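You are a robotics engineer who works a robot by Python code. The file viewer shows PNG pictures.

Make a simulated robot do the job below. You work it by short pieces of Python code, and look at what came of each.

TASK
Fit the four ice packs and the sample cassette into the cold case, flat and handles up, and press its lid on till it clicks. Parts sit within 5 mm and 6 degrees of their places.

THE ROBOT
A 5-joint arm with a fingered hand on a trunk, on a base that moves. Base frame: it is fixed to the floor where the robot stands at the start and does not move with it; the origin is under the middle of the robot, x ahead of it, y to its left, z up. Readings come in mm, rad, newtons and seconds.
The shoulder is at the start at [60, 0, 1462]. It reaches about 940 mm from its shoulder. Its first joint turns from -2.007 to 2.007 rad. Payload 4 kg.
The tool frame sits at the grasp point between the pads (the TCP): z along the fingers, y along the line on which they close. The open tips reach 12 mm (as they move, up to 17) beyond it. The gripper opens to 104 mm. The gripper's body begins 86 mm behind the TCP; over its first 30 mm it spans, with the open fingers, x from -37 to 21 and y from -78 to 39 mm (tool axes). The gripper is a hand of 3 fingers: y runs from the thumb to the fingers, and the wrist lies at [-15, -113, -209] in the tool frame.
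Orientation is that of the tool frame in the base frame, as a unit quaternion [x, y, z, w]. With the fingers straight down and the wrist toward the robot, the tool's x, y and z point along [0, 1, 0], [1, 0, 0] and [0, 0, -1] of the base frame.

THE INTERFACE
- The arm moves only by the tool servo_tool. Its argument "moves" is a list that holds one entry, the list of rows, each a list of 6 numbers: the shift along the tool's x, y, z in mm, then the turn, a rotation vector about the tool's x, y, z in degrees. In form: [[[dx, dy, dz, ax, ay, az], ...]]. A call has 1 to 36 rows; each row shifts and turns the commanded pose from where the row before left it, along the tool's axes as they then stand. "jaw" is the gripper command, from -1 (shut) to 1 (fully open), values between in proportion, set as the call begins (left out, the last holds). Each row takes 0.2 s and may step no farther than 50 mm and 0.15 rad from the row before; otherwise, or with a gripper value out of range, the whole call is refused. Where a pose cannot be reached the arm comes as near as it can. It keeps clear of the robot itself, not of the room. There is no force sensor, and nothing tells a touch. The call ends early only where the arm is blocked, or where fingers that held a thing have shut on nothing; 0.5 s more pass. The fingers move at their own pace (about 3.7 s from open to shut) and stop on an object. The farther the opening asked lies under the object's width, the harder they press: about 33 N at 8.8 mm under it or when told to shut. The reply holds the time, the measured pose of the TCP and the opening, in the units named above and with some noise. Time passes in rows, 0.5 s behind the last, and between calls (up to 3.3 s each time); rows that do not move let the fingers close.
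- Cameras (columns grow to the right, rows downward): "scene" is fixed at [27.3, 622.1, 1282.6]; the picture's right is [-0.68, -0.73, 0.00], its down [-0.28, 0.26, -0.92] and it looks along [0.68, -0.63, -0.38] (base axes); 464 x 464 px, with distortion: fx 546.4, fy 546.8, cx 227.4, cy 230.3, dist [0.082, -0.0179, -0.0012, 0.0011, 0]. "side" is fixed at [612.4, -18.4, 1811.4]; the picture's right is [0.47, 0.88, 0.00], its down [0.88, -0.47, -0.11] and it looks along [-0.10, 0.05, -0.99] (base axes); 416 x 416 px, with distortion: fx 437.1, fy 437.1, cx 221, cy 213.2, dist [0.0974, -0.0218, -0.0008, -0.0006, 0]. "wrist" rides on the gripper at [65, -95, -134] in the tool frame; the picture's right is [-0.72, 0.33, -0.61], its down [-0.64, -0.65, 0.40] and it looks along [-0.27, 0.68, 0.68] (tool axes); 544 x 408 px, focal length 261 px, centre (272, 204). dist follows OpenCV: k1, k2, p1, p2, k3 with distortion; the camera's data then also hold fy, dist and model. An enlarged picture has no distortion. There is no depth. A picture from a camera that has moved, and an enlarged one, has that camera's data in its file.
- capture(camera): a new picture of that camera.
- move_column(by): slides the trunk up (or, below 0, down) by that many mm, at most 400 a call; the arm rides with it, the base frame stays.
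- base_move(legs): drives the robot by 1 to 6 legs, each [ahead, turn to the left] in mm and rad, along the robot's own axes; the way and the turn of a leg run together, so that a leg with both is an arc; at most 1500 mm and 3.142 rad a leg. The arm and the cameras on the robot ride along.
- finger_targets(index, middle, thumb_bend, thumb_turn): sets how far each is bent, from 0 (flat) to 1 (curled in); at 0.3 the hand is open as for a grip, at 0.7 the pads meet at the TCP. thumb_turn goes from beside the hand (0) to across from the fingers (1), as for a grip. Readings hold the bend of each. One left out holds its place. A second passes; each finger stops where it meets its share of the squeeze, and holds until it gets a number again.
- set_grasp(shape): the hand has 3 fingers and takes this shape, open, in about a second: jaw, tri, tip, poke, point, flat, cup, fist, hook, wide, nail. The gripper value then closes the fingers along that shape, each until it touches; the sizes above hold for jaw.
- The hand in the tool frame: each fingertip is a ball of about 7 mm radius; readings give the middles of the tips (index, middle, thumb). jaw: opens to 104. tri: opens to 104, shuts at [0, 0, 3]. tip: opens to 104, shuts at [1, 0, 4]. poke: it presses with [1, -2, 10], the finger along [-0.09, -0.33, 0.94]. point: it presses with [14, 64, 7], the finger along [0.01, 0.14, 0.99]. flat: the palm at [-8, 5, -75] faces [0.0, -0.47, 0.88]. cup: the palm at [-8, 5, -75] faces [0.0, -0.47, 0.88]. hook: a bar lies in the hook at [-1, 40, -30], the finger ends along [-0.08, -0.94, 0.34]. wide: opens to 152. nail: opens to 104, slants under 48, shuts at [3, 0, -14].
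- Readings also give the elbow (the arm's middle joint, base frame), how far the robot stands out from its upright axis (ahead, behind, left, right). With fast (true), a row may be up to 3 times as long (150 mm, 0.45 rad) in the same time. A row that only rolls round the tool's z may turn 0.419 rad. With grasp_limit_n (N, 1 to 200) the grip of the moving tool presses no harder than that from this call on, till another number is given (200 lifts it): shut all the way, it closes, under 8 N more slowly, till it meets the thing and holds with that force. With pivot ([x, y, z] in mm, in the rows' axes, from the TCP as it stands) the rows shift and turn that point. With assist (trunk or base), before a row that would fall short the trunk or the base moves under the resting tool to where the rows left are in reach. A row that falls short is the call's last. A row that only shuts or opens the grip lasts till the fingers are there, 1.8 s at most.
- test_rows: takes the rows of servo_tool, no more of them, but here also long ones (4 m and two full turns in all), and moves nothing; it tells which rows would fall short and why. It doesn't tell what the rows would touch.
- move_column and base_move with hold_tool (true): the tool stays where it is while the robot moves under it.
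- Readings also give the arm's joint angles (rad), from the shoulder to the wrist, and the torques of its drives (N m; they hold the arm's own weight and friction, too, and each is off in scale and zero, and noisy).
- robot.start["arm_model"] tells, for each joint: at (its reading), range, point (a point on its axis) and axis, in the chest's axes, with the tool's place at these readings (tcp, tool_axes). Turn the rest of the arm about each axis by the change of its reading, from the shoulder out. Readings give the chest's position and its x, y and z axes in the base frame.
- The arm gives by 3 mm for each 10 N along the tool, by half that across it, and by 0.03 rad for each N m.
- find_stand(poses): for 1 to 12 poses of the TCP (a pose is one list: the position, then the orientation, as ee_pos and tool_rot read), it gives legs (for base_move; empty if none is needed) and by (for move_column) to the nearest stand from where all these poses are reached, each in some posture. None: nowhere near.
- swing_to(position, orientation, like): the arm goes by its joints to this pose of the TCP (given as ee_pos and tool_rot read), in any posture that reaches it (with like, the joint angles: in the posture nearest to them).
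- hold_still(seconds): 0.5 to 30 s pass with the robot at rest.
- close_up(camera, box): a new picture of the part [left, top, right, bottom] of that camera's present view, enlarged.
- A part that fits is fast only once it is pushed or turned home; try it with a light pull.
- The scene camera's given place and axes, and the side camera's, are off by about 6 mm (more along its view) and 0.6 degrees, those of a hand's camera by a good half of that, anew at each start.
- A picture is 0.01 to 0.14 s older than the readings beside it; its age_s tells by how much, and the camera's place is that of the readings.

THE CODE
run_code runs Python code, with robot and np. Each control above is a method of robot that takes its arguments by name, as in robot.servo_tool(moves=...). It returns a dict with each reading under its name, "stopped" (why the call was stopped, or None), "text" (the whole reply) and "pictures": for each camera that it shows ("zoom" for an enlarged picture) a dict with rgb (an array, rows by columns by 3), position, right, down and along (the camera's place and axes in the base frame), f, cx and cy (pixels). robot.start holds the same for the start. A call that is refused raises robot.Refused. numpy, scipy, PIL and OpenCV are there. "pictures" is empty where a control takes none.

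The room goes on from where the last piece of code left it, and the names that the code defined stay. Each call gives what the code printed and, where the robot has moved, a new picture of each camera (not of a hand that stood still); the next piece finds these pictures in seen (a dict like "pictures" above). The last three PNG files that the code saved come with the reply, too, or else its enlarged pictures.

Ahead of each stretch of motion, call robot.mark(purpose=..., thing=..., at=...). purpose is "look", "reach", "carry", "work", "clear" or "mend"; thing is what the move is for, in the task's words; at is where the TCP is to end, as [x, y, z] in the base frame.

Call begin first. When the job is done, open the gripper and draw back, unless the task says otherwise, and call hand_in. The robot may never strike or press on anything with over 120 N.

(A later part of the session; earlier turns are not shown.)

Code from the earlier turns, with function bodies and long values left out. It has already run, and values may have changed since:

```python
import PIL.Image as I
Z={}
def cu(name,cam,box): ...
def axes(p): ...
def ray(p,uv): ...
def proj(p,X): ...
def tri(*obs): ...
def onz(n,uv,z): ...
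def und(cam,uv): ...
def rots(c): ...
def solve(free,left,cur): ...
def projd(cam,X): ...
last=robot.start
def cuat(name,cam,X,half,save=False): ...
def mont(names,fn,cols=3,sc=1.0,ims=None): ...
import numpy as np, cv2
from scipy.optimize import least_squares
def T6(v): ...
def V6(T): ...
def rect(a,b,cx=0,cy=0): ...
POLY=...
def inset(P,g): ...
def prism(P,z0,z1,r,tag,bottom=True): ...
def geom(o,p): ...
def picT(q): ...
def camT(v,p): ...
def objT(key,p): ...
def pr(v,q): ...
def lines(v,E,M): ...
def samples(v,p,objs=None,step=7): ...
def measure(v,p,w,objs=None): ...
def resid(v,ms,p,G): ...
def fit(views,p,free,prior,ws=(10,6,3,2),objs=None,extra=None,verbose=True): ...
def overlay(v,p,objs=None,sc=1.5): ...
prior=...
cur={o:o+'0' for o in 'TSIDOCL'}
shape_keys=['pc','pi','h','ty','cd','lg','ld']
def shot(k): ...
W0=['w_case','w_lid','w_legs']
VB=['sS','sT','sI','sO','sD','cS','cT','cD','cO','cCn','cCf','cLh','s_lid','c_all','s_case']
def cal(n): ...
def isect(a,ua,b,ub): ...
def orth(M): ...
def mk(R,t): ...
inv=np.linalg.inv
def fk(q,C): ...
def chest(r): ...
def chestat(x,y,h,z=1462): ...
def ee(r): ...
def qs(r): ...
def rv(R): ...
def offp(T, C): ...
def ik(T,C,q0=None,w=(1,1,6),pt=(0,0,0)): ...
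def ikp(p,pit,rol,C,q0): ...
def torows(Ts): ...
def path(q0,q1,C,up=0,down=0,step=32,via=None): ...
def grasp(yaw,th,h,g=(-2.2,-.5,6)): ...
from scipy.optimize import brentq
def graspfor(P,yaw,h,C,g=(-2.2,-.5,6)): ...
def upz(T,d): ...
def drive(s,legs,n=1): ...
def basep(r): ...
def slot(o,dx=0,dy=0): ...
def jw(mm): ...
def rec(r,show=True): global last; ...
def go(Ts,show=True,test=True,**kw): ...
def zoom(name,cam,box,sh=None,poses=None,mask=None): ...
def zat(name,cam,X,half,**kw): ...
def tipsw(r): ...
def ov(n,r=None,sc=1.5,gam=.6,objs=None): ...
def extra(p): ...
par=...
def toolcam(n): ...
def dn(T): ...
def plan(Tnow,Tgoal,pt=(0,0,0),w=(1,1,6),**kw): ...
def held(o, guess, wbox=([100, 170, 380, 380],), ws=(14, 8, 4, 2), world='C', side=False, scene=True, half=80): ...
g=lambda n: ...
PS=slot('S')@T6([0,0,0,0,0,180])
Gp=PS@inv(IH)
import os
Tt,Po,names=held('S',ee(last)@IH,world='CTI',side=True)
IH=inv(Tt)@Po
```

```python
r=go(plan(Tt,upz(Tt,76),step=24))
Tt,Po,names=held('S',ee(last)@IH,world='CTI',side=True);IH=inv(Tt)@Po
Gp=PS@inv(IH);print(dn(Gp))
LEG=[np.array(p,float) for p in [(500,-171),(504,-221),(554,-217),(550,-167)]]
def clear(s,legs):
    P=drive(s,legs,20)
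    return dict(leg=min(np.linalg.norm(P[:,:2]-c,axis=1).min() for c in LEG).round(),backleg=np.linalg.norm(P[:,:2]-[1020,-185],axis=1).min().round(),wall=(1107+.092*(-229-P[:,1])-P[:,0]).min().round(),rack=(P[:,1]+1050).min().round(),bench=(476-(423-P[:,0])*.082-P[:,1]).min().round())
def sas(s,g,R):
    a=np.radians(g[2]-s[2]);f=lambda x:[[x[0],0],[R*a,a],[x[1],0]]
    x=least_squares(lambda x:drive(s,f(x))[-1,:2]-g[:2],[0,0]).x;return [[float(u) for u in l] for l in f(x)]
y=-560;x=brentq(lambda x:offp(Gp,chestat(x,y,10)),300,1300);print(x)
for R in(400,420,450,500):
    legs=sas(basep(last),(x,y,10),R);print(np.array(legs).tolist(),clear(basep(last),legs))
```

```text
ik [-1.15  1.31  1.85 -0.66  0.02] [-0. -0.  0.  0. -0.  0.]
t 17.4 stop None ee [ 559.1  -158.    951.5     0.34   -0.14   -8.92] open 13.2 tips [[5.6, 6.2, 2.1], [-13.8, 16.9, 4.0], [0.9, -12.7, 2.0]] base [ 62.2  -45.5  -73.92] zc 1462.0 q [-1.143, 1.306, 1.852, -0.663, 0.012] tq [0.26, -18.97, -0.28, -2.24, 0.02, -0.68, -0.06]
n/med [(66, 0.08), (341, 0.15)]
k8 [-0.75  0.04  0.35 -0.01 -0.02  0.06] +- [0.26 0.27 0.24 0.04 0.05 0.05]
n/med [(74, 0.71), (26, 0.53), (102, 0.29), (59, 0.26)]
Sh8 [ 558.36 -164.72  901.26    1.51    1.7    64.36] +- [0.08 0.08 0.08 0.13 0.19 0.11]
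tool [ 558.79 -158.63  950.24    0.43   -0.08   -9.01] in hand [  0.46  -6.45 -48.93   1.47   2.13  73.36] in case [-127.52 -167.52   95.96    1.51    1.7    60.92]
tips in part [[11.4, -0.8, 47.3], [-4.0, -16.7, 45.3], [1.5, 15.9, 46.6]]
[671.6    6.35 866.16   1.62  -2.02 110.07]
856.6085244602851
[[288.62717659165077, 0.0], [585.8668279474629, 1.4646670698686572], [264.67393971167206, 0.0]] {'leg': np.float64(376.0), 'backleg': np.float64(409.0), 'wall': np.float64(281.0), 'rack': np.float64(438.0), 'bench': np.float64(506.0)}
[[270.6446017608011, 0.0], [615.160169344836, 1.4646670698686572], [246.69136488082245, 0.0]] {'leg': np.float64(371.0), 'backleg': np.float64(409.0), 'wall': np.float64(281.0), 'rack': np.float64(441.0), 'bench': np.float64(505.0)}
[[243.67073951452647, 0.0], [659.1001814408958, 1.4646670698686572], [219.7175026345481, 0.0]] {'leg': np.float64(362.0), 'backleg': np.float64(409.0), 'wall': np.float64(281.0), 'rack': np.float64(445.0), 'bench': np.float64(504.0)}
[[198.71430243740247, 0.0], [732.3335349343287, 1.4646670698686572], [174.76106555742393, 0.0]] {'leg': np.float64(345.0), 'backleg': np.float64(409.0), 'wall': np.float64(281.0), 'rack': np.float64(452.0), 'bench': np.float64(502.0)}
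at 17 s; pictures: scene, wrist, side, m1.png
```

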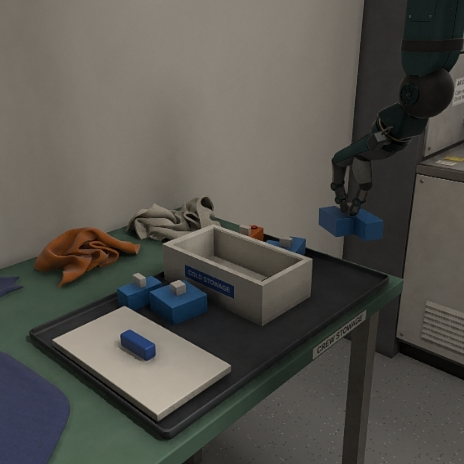

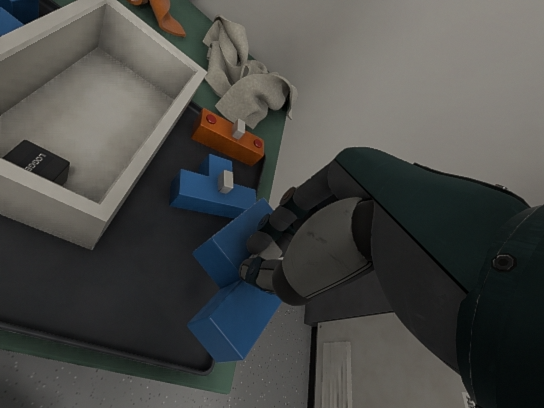

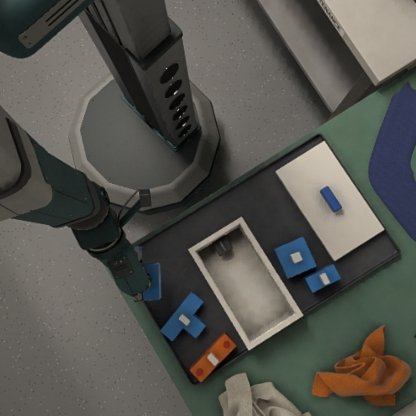

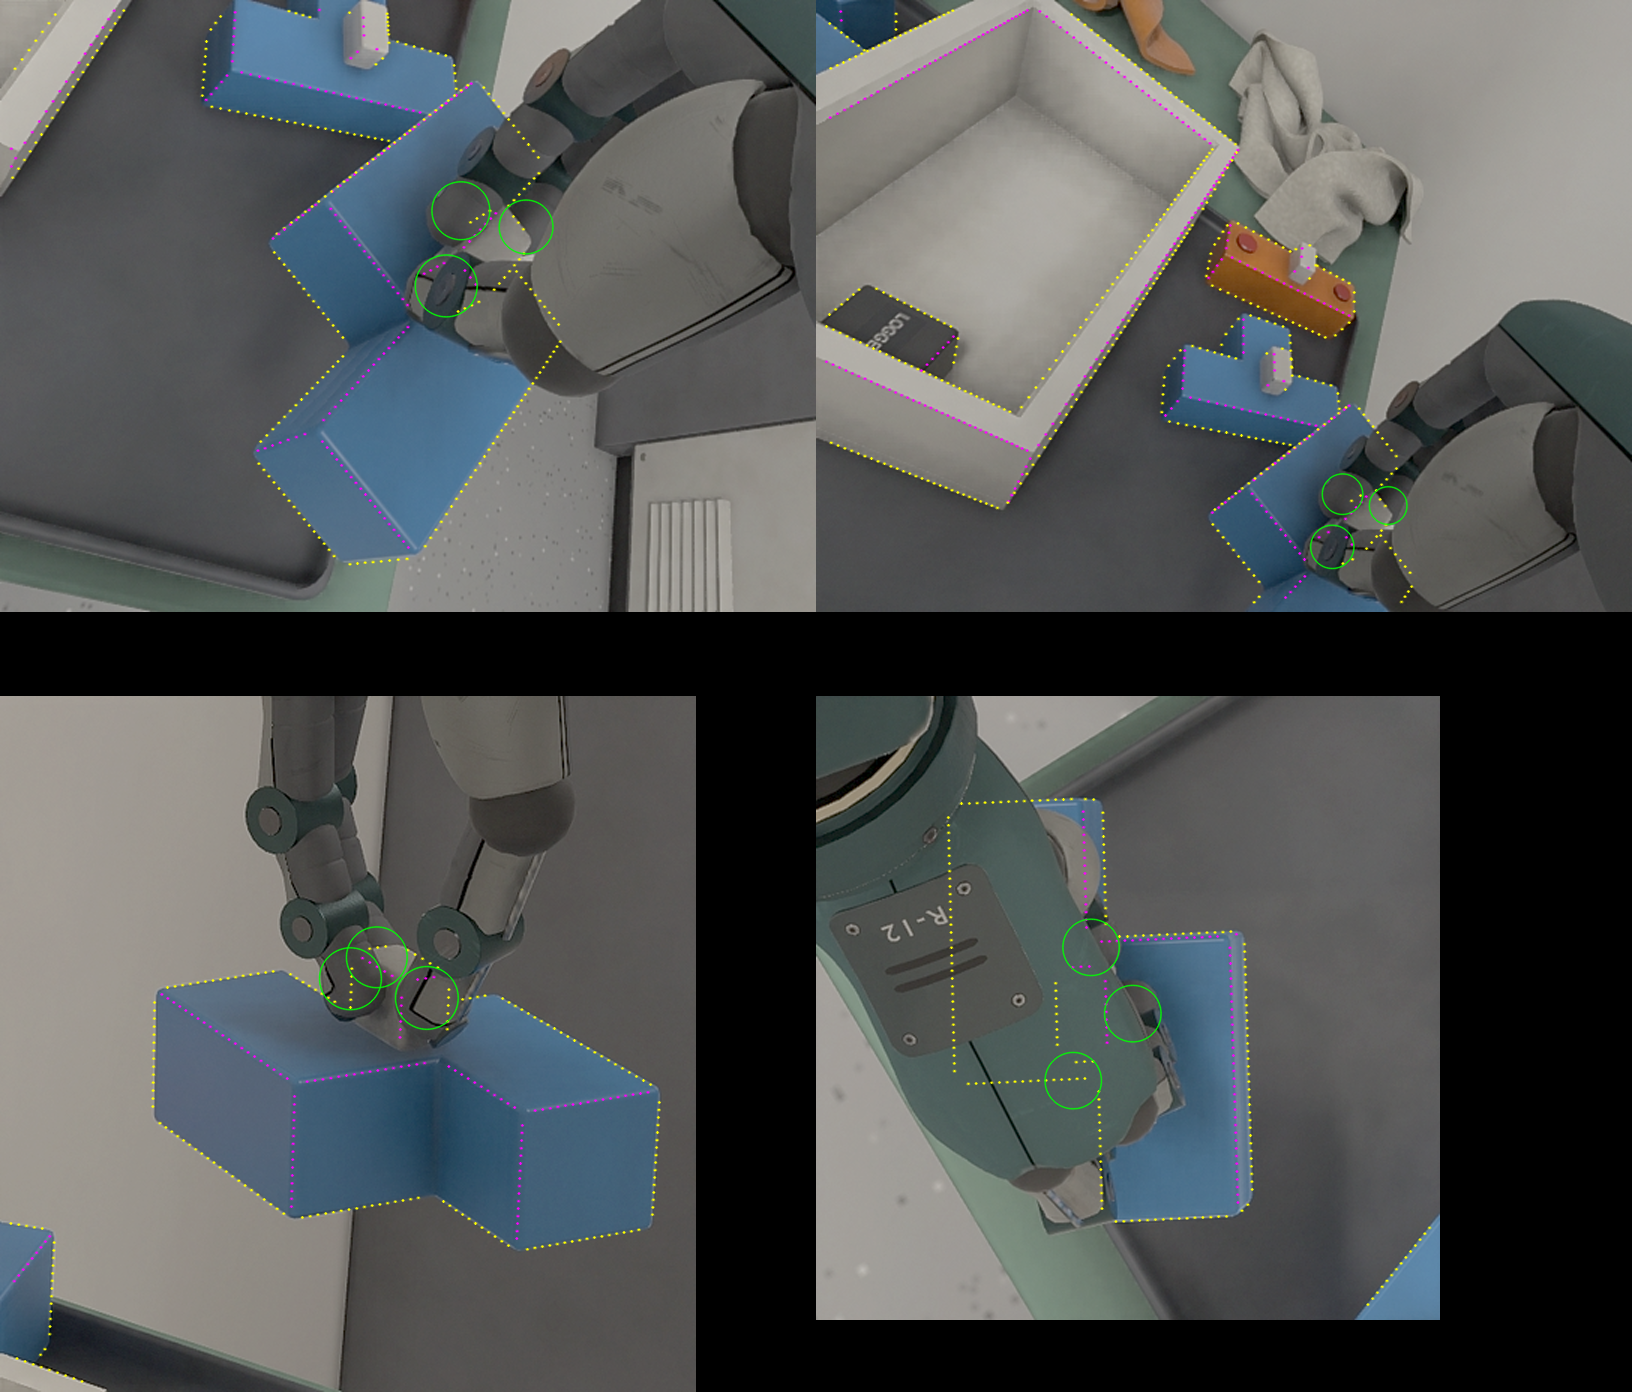

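```python
robot.mark(purpose='mend',thing='S-shaped ice pack',at=ee(last)[:3,3].round().tolist())
r=rec(robot.finger_targets(index=0.55));print(last['bend'])
Tt,Po,names=held('S',ee(last)@IH@T6([0,0,0,0,0,3]),world='CTI',side=True,ws=(20,14,8,4,2));IH=inv(Tt)@Po
```

```text
t 18.7 stop None ee [ 559.1  -158.    951.      0.32    0.03   -8.92] open 23.6 tips [[4.8, 26.0, 1.5], [-13.8, 16.9, 4.0], [0.9, -12.3, 1.9]] base [ 62.3  -45.4  -73.92] zc 1462.0 q [-1.143, 1.307, 1.85, -0.663, 0.012] tq [0.01, -19.53, -0.16, -2.34, 0.09, -0.79, -0.03]
[0.57, 0.62, 0.64, 1.0]
n/med [(69, 0.08), (344, 0.14)]
k9 [-0.76  0.06  0.35 -0.02 -0.03  0.06] +- [0.26 0.26 0.24 0.04 0.05 0.05]
n/med [(75, 0.42), (29, 0.2), (92, 0.3), (66, 0.2)]
Sh9 [ 558.74 -163.36  901.      1.94    0.84   63.12] +- [0.08 0.08 0.08 0.14 0.16 0.11]
tool [ 558.73 -158.6   949.73    0.42   -0.02   -9.  ] in hand [  0.74  -5.05 -48.69   1.83   1.25  72.12] in case [-127.06 -166.18   95.69    1.94    0.84   59.68]
tips in part [[16.1, -19.5, 48.2], [-4.3, -16.6, 45.2], [0.6, 15.7, 46.3]]
at 19 s; pictures: scene, wrist, side, m1.png
```

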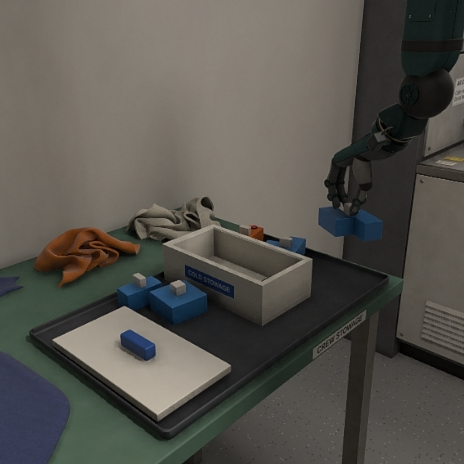

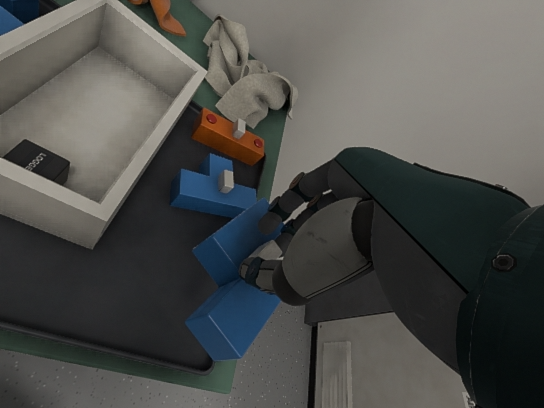

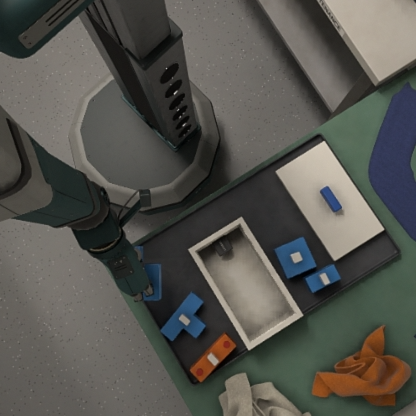

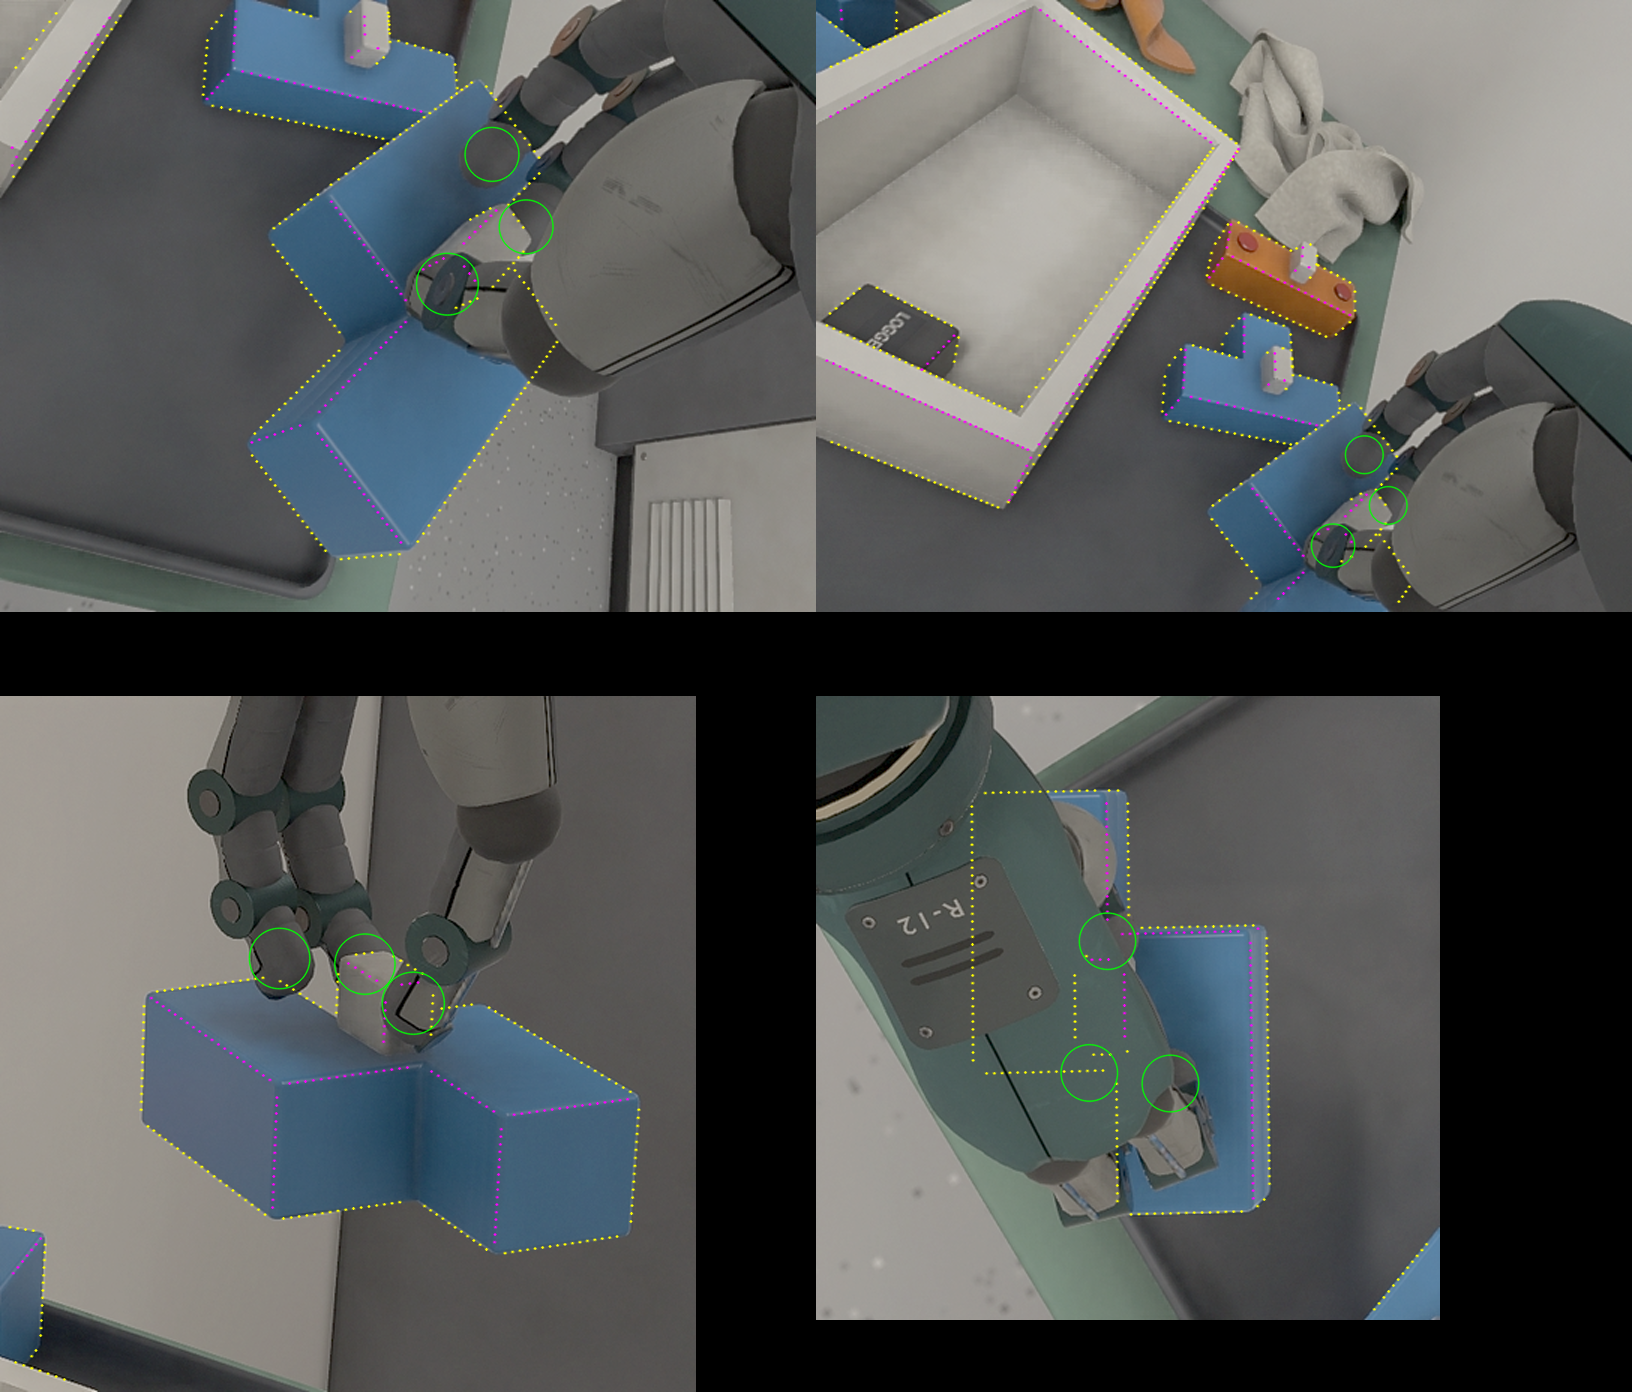

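```python
for i in range(2):
    r=rec(robot.hold_still(seconds=1.0))
    Tt,Po,names=held('S',ee(last)@IH,world='CTI',side=True,ws=(20,14,8,4,2));IH=inv(Tt)@Po
Gp=PS@inv(IH);print(dn(Gp))
for y in(-500,-520,-550):print(y,brentq(lambda x:offp(Gp,chestat(x,y,10)),300,1300))
```

```text
t 19.7 stop None ee [ 559.1  -158.    951.      0.32    0.03   -8.92] open 22.4 tips [[4.9, 24.6, 2.8], [-13.8, 16.9, 4.0], [1.1, -12.7, 1.5]] base [ 62.3  -45.5  -73.92] zc 1462.0 q [-1.143, 1.307, 1.85, -0.663, 0.012] tq [0.39, -19.01, -0.19, -2.04, 0.02, -0.87, -0.02]
n/med [(70, 0.07), (344, 0.15)]
k10 [-0.75  0.07  0.33 -0.02 -0.03  0.06] +- [0.26 0.26 0.24 0.04 0.05 0.05]
n/med [(75, 0.42), (30, 0.29), (94, 0.32), (64, 0.27)]
Sh10 [ 558.73 -163.12  901.08    2.01    0.6    63.05] +- [0.08 0.08 0.08 0.14 0.17 0.11]
tool [ 558.71 -158.62  949.75    0.42   -0.02   -9.  ] in hand [  0.71  -4.8  -48.64   1.9    1.    72.05] in case [-127.05 -165.94   95.77    2.01    0.6    59.61]
tips in part [[15.8, -18.2, 46.8], [-4.4, -16.7, 45.2], [0.7, 16.1, 46.6]]
t 20.7 stop None ee [ 559.1  -158.    951.1     0.32    0.03   -8.92] open 22.4 tips [[4.9, 24.6, 2.8], [-13.8, 16.9, 4.0], [1.1, -12.7, 1.5]] base [ 62.3  -45.5  -73.92] zc 1462.0 q [-1.143, 1.307, 1.85, -0.663, 0.012] tq [-0.25, -18.59, 0.19, -1.71, 0.04, -0.75, -0.03]
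n/med [(70, 0.06), (345, 0.14)]
k11 [-0.76  0.07  0.32 -0.02 -0.02  0.06] +- [0.26 0.26 0.23 0.04 0.05 0.05]
n/med [(75, 0.45), (30, 0.31), (93, 0.32), (66, 0.27)]
Sh11 [ 558.77 -163.11  901.08    2.      0.58   63.07] +- [0.08 0.08 0.08 0.14 0.17 0.11]
tool [ 558.72 -158.61  949.76    0.42   -0.03   -9.  ] in hand [  0.73  -4.8  -48.65   1.9    0.98  72.07] in case [-127.02 -165.94   95.77    2.      0.58   59.63]
tips in part [[15.8, -18.2, 46.8], [-4.4, -16.7, 45.2], [0.7, 16.2, 46.7]]
[672.34   6.15 865.73   0.35  -2.11 111.38]
-500 828.443363452998
-520 836.453367262402
-550 848.4683729765081
at 21 s; pictures: scene, wrist, side, m1.png
```

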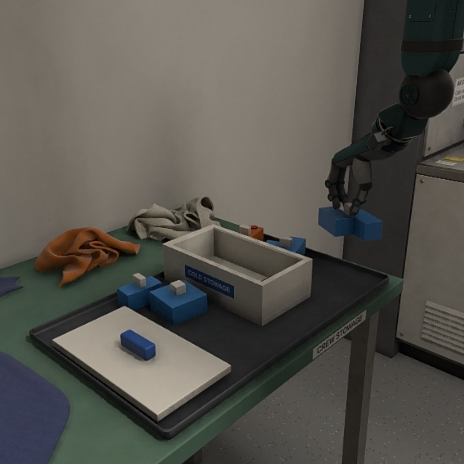

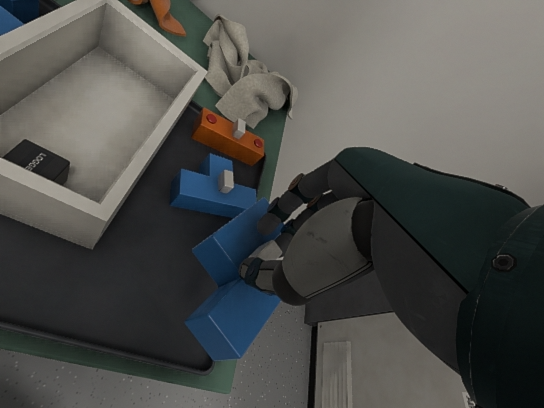

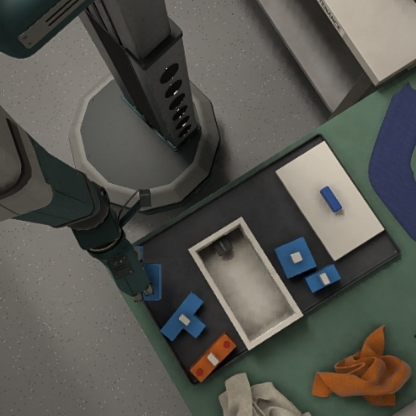

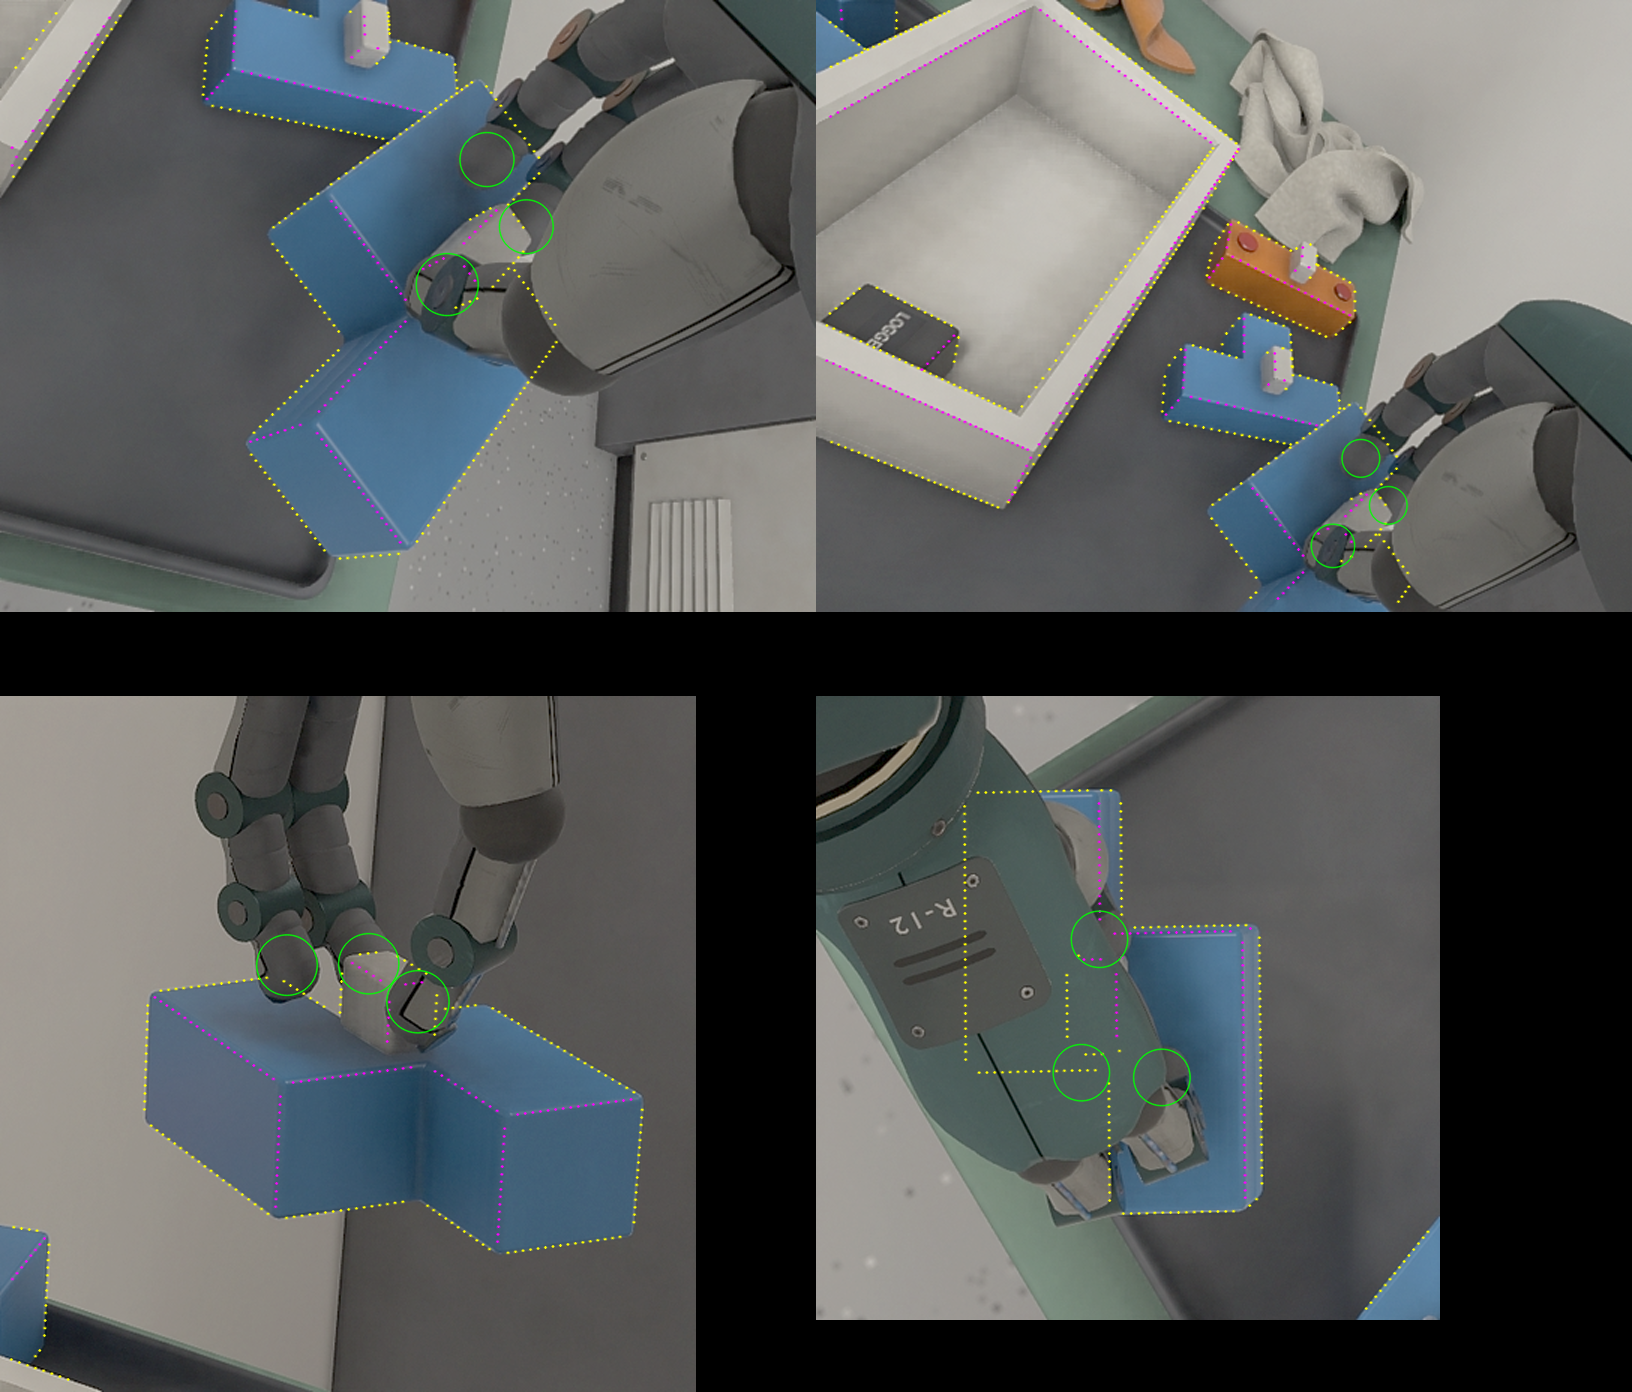

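```python
Z['sc0']=dict(Z['scene'],cam='scene')
print('wall at post',isect('w1',(55,73),'sc0',und('scene',(355,125))))
ST=(808,-535,10)
qh,e=ik(upz(Gp,84),chestat(*ST),w=(1,1,6),pt=IH[:3,3]);print(qh,e)
legs=sas(basep(last),ST,380);print(legs,clear(basep(last),legs))
print([fk(qh,chestat(*s))[:2,3].round().tolist() for s in drive(basep(last),legs,3)])
robot.mark(purpose='carry',thing='S-shaped ice pack',at=Gp[:3,3].round().tolist())
r=go(path(qs(last),qh,chest(last),step=36))
print(drive(basep(last),legs[:2]))
r=rec(robot.base_move(legs=legs[:2]));print(r['stands out'])
```

```text
wall at post [ 1228.86 -1148.34]
[-1.73  1.36  1.58 -0.49 -0.05] [-0.   -0.   -0.    0.71 -2.14 -0.04]
[[273.3442451937554, 0.0], [556.5734865500898, 1.4646670698686572], [242.55300616923262, 0.0]] {'leg': np.float64(357.0), 'backleg': np.float64(409.0), 'wall': np.float64(327.0), 'rack': np.float64(467.0), 'bench': np.float64(505.0)}
[[610.0, 61.0], [636.0, -27.0], [661.0, -114.0], [601.0, -51.0], [518.0, -22.0], [432.0, -37.0], [511.0, -23.0], [591.0, -8.0], [671.0, 6.0]]
t 23.8 stop None ee [584.6  150.6  951.4   -1.76  -1.74  27.35] open 22.5 tips [[4.9, 24.6, 2.8], [-13.8, 16.9, 4.0], [1.9, -11.5, 1.5]] base [ 62.3  -45.2  -73.92] zc 1462.0 q [-1.731, 1.361, 1.58, -0.476, -0.047] tq [-0.06, -21.6, 0.35, -3.67, 0.09, -0.94, 0.0]
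[[ 138.01 -307.85  -73.92]
 [ 569.13 -576.82   10.  ]]
t 29.9 stop None ee [427.8  -37.3  949.4   -1.64  -1.78 112.29] open 22.5 tips [[4.9, 24.6, 2.8], [-13.8, 16.9, 4.0], [1.9, -11.5, 1.5]] base [ 575.8  -574.9    11.01] zc 1462.7 q [-1.731, 1.363, 1.581, -0.478, -0.045] tq [0.38, -21.38, 0.02, -3.37, 0.13, -0.92, -0.02]
[286.0, 286.0, 614.0, 326.0]
at 30 s; pictures: scene, wrist, side
```

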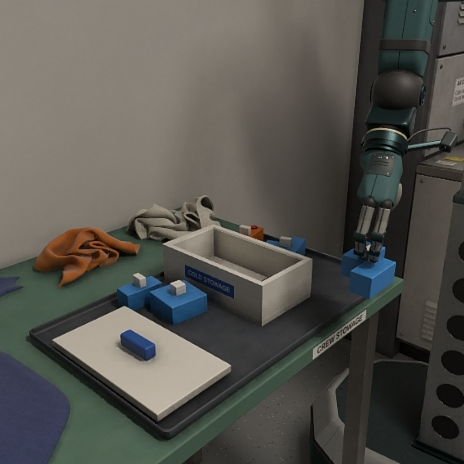

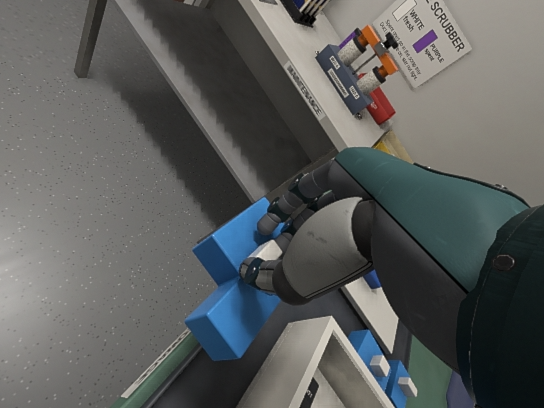

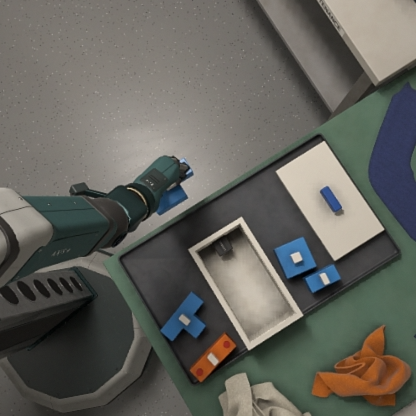

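```python
Tt,Po,names=held('S',ee(last)@IH,wbox=([100,170,380,380],[220,270,440,408]),world='CODL',side=True);IH=inv(Tt)@Po
Z['w12']=dict(seen['wrist'],cam='wrist',shot='k12')
def tric(*obs):
    A=np.zeros((3,3));b=np.zeros(3);rs=[]
    for n,uv in obs:
        o,d=ray(cal(n),uv);P=np.eye(3)-np.outer(d,d);A+=P;b+=P@o;rs.append((o,P))
    X=np.linalg.solve(A,b); return X,[round(float(np.linalg.norm(P@(X-o))),1) for o,P in rs]
def line3(a,ua,b,ub,xs):
    o1,d1=ray(cal(a),ua[0]);n1=np.cross(d1,ray(cal(a),ua[1])[1]);o2,d2=ray(cal(b),ub[0]);n2=np.cross(d2,ray(cal(b),ub[1])[1])
    return [np.linalg.solve(np.array([n1,n2,[1,0,0]]),[n1@o1,n2@o2,x]) for x in xs]
print('bench top',line3('w12',[(250,0),(346,143)],'sd1',[und('side',(322,0)),und('side',(377,83))],[0,200,400]))
print('shelf',line3('w12',[(118,0),(254,200)],'sd1',[und('side',(256,0)),und('side',(333,112))],[0,200,400]),onz(cal('w12'),(78,77),0))
WV=W0+['w1a','w1b','w8_1','w12_1']
par=fit([Z[n] for n in VB+WV],par,['scene','side','wrist','k0','k1','k8','k12','z0']+shape_keys+[o+'0' for o in 'TSIDOCL'],prior,ws=(2,),extra=extra,objs='TIDOCL')
```

```text
n/med [(119, 0.11), (268, 0.12)]
k12 [-1.   -0.57  0.44 -0.14  0.13 -0.02] +- [0.2  0.3  0.38 0.05 0.04 0.05]
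n/med [(79, 0.38), (22, 0.17), (30, 0.25), (104, 0.15), (61, 0.08)]
Sh12 [ 432.63  -31.48  900.53    0.09    1.61 -175.97] +- [0.06 0.09 0.07 0.13 0.16 0.07]
tool [428.28 -35.79 948.86  -1.8   -1.73 112.15] in hand [  0.89  -4.13 -48.52   2.3    0.43  71.95] in case [-245.03  -26.98   95.23    0.09    1.61 -179.41]
tips in part [[15.6, -17.9, 46.6], [-4.6, -16.4, 45.2], [1.5, 15.5, 46.5]]
bench top [array([  0.  , 457.09, 846.32]), array([200.  , 467.83, 849.14]), array([400.  , 478.58, 851.95])]
shelf [array([  0.  , 484.12, 466.3 ]), array([200.  , 506.07, 456.32]), array([400.  , 528.02, 446.34])] [-534.13  455.51    0.  ]
<string>:132: RuntimeWarning: invalid value encountered in sqrt
n/med [(1, 0.07), (156, 0.2), (172, 0.12), (246, 0.1), (206, 0.08), (45, 0.19), (273, 0.09), (210, 0.23), (239, 0.11), (320, 0.07), (262, 0.06), (142, 0.06), (194, 0.05), (231, 0.06), (389, 0.07), (303, 0.13), (239, 0.07), (85, 0.07), (22, 0.52), (391, 0.13), (352, 0.11), (269, 0.09)]
scene [-5.23 -2.71  3.74 -0.   -0.12  0.51] +- [1.52 0.55 1.8  0.02 0.09 0.04]
side [ 1.34  1.64  5.76 -0.22  0.21  0.03] +- [1.14 1.37 1.78 0.08 0.07 0.09]
wrist [ 1.03 -0.8  -6.23  0.04  0.4  -0.09] +- [0.45 0.48 0.68 0.08 0.08 0.08]
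k0 [ 0.47 -0.05 -0.28 -0.01  0.05 -0.08] +- [0.41 0.41 0.44 0.07 0.07 0.07]
k1 [ 0.15  0.11  0.13  0.13 -0.03  0.07] +- [0.35 0.35 0.37 0.07 0.07 0.07]
k8 [-0.36 -0.03  0.07  0.02 -0.04  0.04] +- [0.37 0.37 0.36 0.07 0.08 0.08]
k12 [-0.2  -0.07 -0.01 -0.14  0.1  -0.05] +- [0.42 0.45 0.46 0.08 0.07 0.07]
z0 [805.2] +- [0.63]
pc [35.91  0.74 33.28] +- [0.08 0.05 0.1 ]
pi [ 0.71 33.24] +- [0.06 0.18]
h [13.07 24.03 18.28 19.91] +- [0.15 0.17 0.09 0.14]
ty [-0.12] +- [0.13]
cd [241.11 133.26  73.54  12.16   2.98  11.8 ] +- [0.48 0.26 0.16 0.04 0.05 4.  ]
lg [-89.79  33.94  45.2 ] +- [0.31 0.25 0.27]
ld [240.6  132.77   7.6   19.28  59.27  19.42  21.95] +- [0.5  0.3  0.22 0.1  0.39 0.28 0.18]
T0 [ 686.4  -140.11  -67.15] +- [0.57 0.54 0.12]
S0 [-129210.35  -14398.73  -69017.25] +- [nan  0.  0.]
I0 [ 786.11 -124.76  106.18] +- [0.73 0.66 0.13]
D0 [752.36 164.37  87.79] +- [0.87 0.75 0.16]
O0 [684.67 133.91  -4.79] +- [0.75 0.66 0.13]
C0 [676.09   9.93   3.39] +- [0.61 0.53 0.09]
L0 [608.67 266.56   3.95] +- [0.84 0.81 0.1 ]
at 30 s; pictures: none, as the robot has not moved
```

```python
par['S0']=np.array([558.2,-159.1,80.87])
PS=slot('S')@T6([0,0,0,0,0,180]);Gp=PS@inv(IH)
print([(d,round(offp(Gp,chestat(*drive(basep(last),[[d,0]])[-1])),1)) for d in(220,240,260)],clear(basep(last),[[240,0]]))
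r=rec(robot.base_move(legs=[[240,0]]))
Tt,Po,names=held('S',ee(last)@IH,wbox=([100,170,380,380],[60,120,340,408]),world='CL',side=True,half=95);IH=inv(Tt)@Po
Gp=PS@inv(IH);print(dn(Gp),offp(Gp,chest(last)))
```

```text
[(220, np.float64(38.7)), (240, np.float64(19.0)), (260, np.float64(-0.7))] {'leg': np.float64(355.0), 'backleg': np.float64(402.0), 'wall': np.float64(323.0), 'rack': np.float64(477.0), 'bench': np.float64(1037.0)}
t 32.0 stop None ee [659.7    9.1  949.9   -1.5   -1.69 112.39] open 22.4 tips [[4.9, 24.6, 2.8], [-13.8, 16.9, 4.0], [1.9, -11.5, 1.5]] base [ 808.8 -527.8   11.1] zc 1462.6 q [-1.731, 1.363, 1.581, -0.478, -0.045] tq [-0.34, -21.27, -0.22, -3.62, 0.14, -0.9, 0.01]
n/med [(209, 0.13), (288, 0.13), (168, 0.12)]
k13 [-0.97 -0.11 -1.69  0.03  0.08 -0.06] +- [0.28 0.2  0.09 0.04 0.05 0.04]
n/med [(79, 0.14), (56, 0.12), (30, 0.13), (84, 0.37), (36, 0.14)]
Sh13 [ 664.77   14.29  900.56   -0.2     1.75 -175.84] +- [0.07 0.09 0.1  0.18 0.17 0.09]
tool [660.38   9.17 949.99  -1.74  -1.73 112.33] in hand [  1.58  -4.5  -49.66   1.98   0.63  71.9 ] in case [ -11.04    5.02   95.36   -0.2     1.75 -179.23]
tips in part [[15.6, -17.3, 47.7], [-4.6, -15.9, 46.2], [1.5, 16.1, 47.7]]
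[673.13   5.13 866.57  -0.01  -2.08 111.5 ] 24.99980238595809
at 32 s; pictures: scene, wrist, side
```

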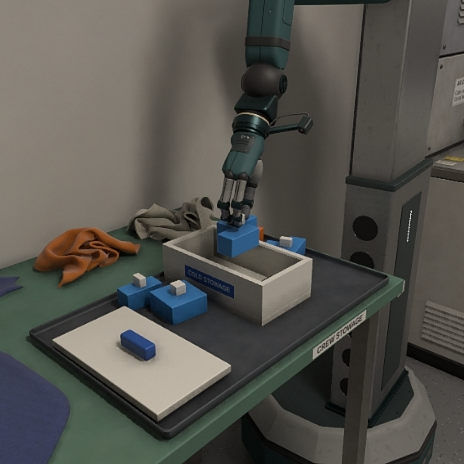

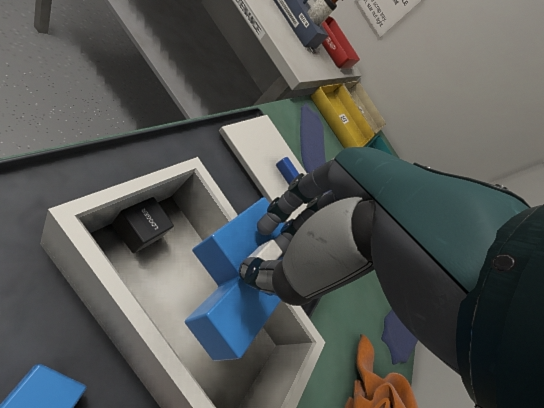

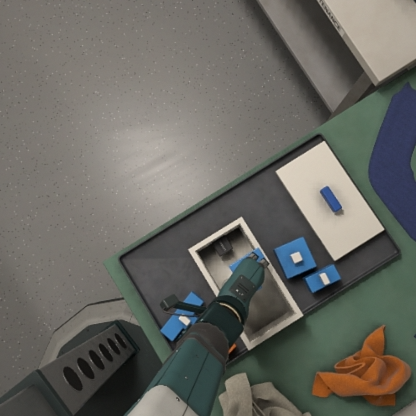

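```python
def mont(names,fn,cols=3,sc=1.0,ims=None):
    ims=ims or [Z[n]['rgb'] for n in names]
    if len(ims)>4:cols=3
    H=max(i.shape[0] for i in ims);W=max(i.shape[1] for i in ims);rows=(len(ims)+cols-1)//cols
    M=np.zeros((H*rows,W*cols,3),np.uint8)
    for k,i in enumerate(ims): M[k//cols*H:k//cols*H+i.shape[0],k%cols*W:k%cols*W+i.shape[1]]=i
    sc=min(sc,1800/M.shape[1],1400/M.shape[0])
    if sc!=1: M=cv2.resize(M,None,fx=sc,fy=sc,interpolation=cv2.INTER_AREA if sc<1 else cv2.INTER_CUBIC)
    I.fromarray(M).save(fn)
def corners(o,Po):
    P=inset(np.array(POLY[o])*par['pc'][0],par['pc'][1]);print('corners in case',(inv(objT(cur['C'],par))@Po@np.c_[P,np.zeros(len(P)),np.ones(len(P))].T).T[:,:3].round(1).tolist(),'inner',(par['cd'][:2]/2-par['cd'][3]).round(2))
r=go(plan(Tt,upz(Gp,66),pt=IH[:3,3],w=(4,1,8),step=10))
Tt,Po,names=held('S',ee(last)@IH,wbox=([100,170,380,380],[60,120,340,408]),world='CL',side=True,half=95);IH=inv(Tt)@Po;corners('S',Po)
```

```text
ik [-1.72  1.41  1.56 -0.5  -0.05] [-0.   -0.    0.    0.04 -1.93 -0.02]
t 33.1 stop None ee [669.9    5.3  931.3   -1.83  -1.63 111.7 ] open 22.4 tips [[4.8, 25.1, 1.1], [-13.8, 16.9, 4.0], [1.9, -11.5, 1.5]] base [ 807.8  -527.9    11.11] zc 1460.7 q [-1.716, 1.405, 1.566, -0.504, -0.051] tq [0.84, -21.43, 0.15, -3.04, 0.12, -0.84, -0.05]
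n/med [(195, 0.2), (321, 0.15), (202, 0.15)]
k14 [-0.07 -0.38 -1.93 -0.08  0.13 -0.11] +- [0.25 0.2  0.08 0.04 0.05 0.04]
n/med [(75, 0.22), (52, 0.15), (29, 0.16), (85, 0.39), (38, 0.06)]
Sh14 [ 675.32    9.91  883.39   -0.13    1.58 -176.59] +- [0.07 0.1  0.11 0.2  0.19 0.1 ]
tool [670.76   4.72 932.82  -2.06  -1.73 111.67] in hand [  1.64  -4.37 -49.69   2.15   0.16  71.8 ] in case [  -0.77    0.02   78.2    -0.13    1.58 -179.98]
tips in part [[15.9, -17.6, 49.3], [-4.3, -15.7, 46.3], [1.7, 16.2, 47.6]]
corners in case [[-1.5, 53.1, 78.3], [-35.9, 53.1, 77.3], [-35.9, -17.2, 77.2], [-0.0, -17.2, 78.2], [-0.0, -53.1, 78.1], [34.4, -53.1, 79.0], [34.4, 17.2, 79.2], [-1.5, 17.2, 78.2]] inner [108.4   54.48]
at 33 s; pictures: scene, wrist, side, m1.png
```

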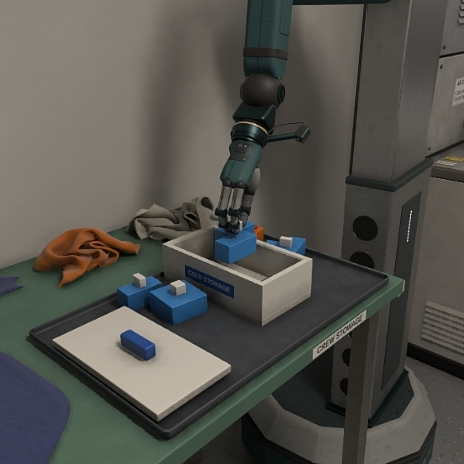

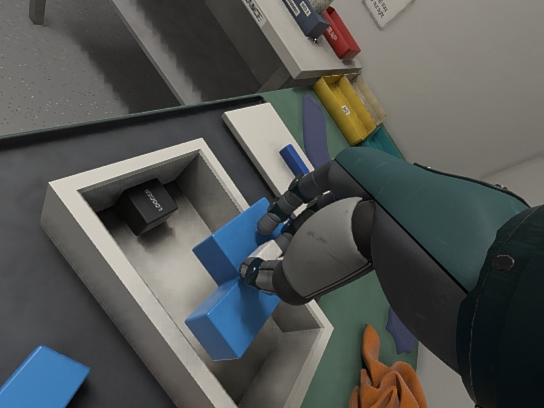

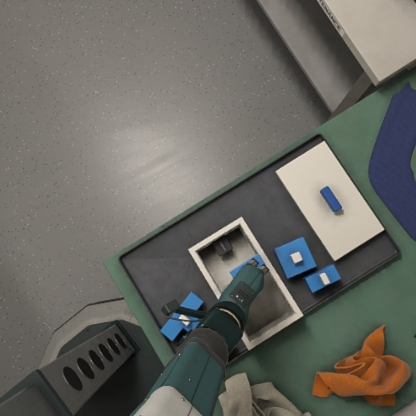

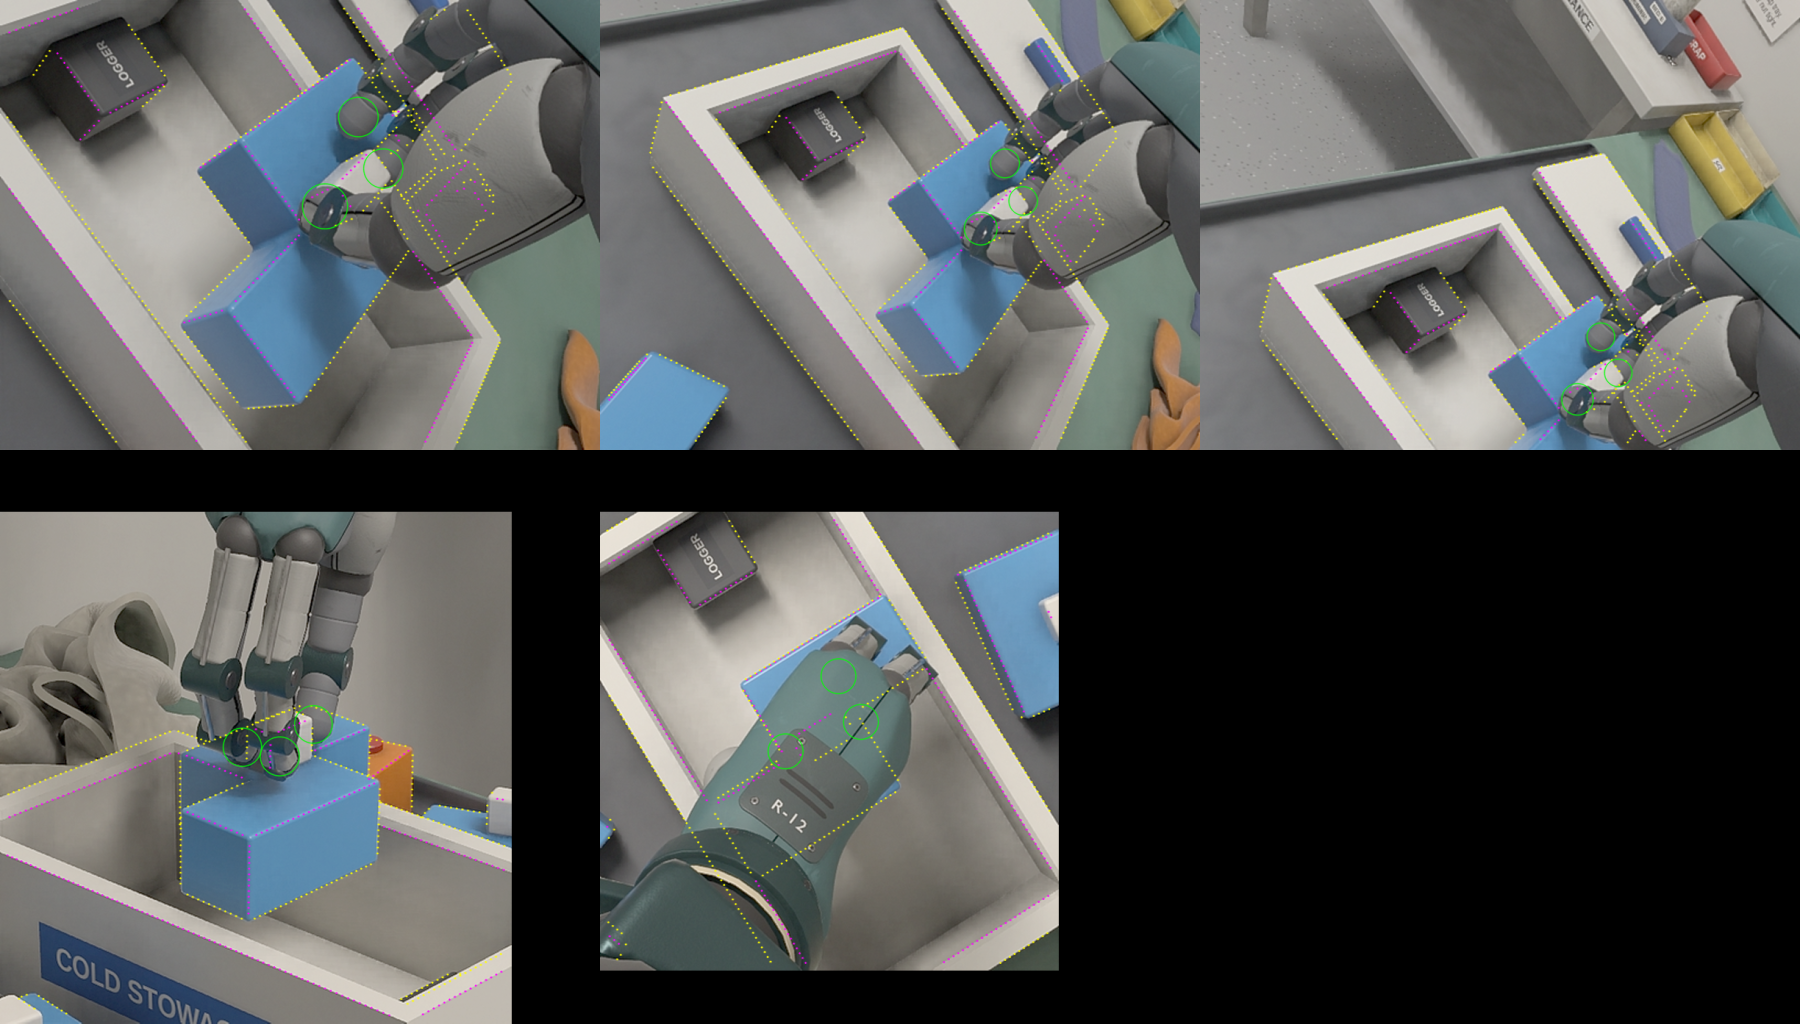

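```python
def shift(Tt,Po,tgt):
    T=Tt.copy();T[:3,3]+=(objT(cur['C'],par)@np.r_[tgt,1])[:3]-Po[:3,3];return T
r=go(plan(Tt,shift(Tt,Po,[0,0,17]),pt=IH[:3,3],w=(4,1,8),step=12))
Tt,Po,names=held('S',ee(last)@IH,wbox=([100,170,380,380],[30,60,340,408]),world='CL',side=True,half=95);IH=inv(Tt)@Po;corners('S',Po)
```

```text
ik [-1.71  1.59  1.38 -0.5  -0.05] [-0.   -0.   -0.    0.   -0.05 -0.  ]
t 35.0 stop None ee [668.7    5.9  871.1   -1.83  -1.63 111.7 ] open 22.4 tips [[4.9, 25.2, 2.6], [-13.8, 16.9, 4.0], [1.9, -11.5, 1.5]] base [ 807.8  -527.9    11.11] zc 1460.7 q [-1.714, 1.588, 1.372, -0.494, -0.051] tq [0.31, -21.81, -0.26, -2.47, 0.16, -0.97, 0.01]
n/med [(217, 0.4), (326, 0.19), (251, 0.23)]
k15 [-0.65 -1.18 -1.34  0.01  0.11 -0.12] +- [0.18 0.18 0.08 0.04 0.04 0.03]
n/med [(37, 0.27), (21, 0.22), (19, 0.14), (32, 0.27), (29, 0.09)]
Sh15 [ 675.41   10.39  821.59   -0.07    1.93 -176.63] +- [0.1  0.2  0.19 0.4  0.22 0.15]
tool [670.8    5.36 870.99  -2.01  -1.65 111.68] in hand [  1.55  -4.41 -49.65   2.12   0.54  71.77] in case [ -0.65   0.5   16.4   -0.07   1.93 179.99]
tips in part [[15.8, -17.8, 47.9], [-4.5, -15.8, 46.2], [1.5, 16.1, 47.6]]
corners in case [[-1.4, 53.6, 16.4], [-35.8, 53.6, 15.3], [-35.8, -16.7, 15.2], [0.1, -16.7, 16.4], [0.1, -52.6, 16.4], [34.5, -52.6, 17.5], [34.5, 17.7, 17.6], [-1.4, 17.7, 16.4]] inner [108.4   54.48]
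at 35 s; pictures: scene, wrist, side, m1.png
```

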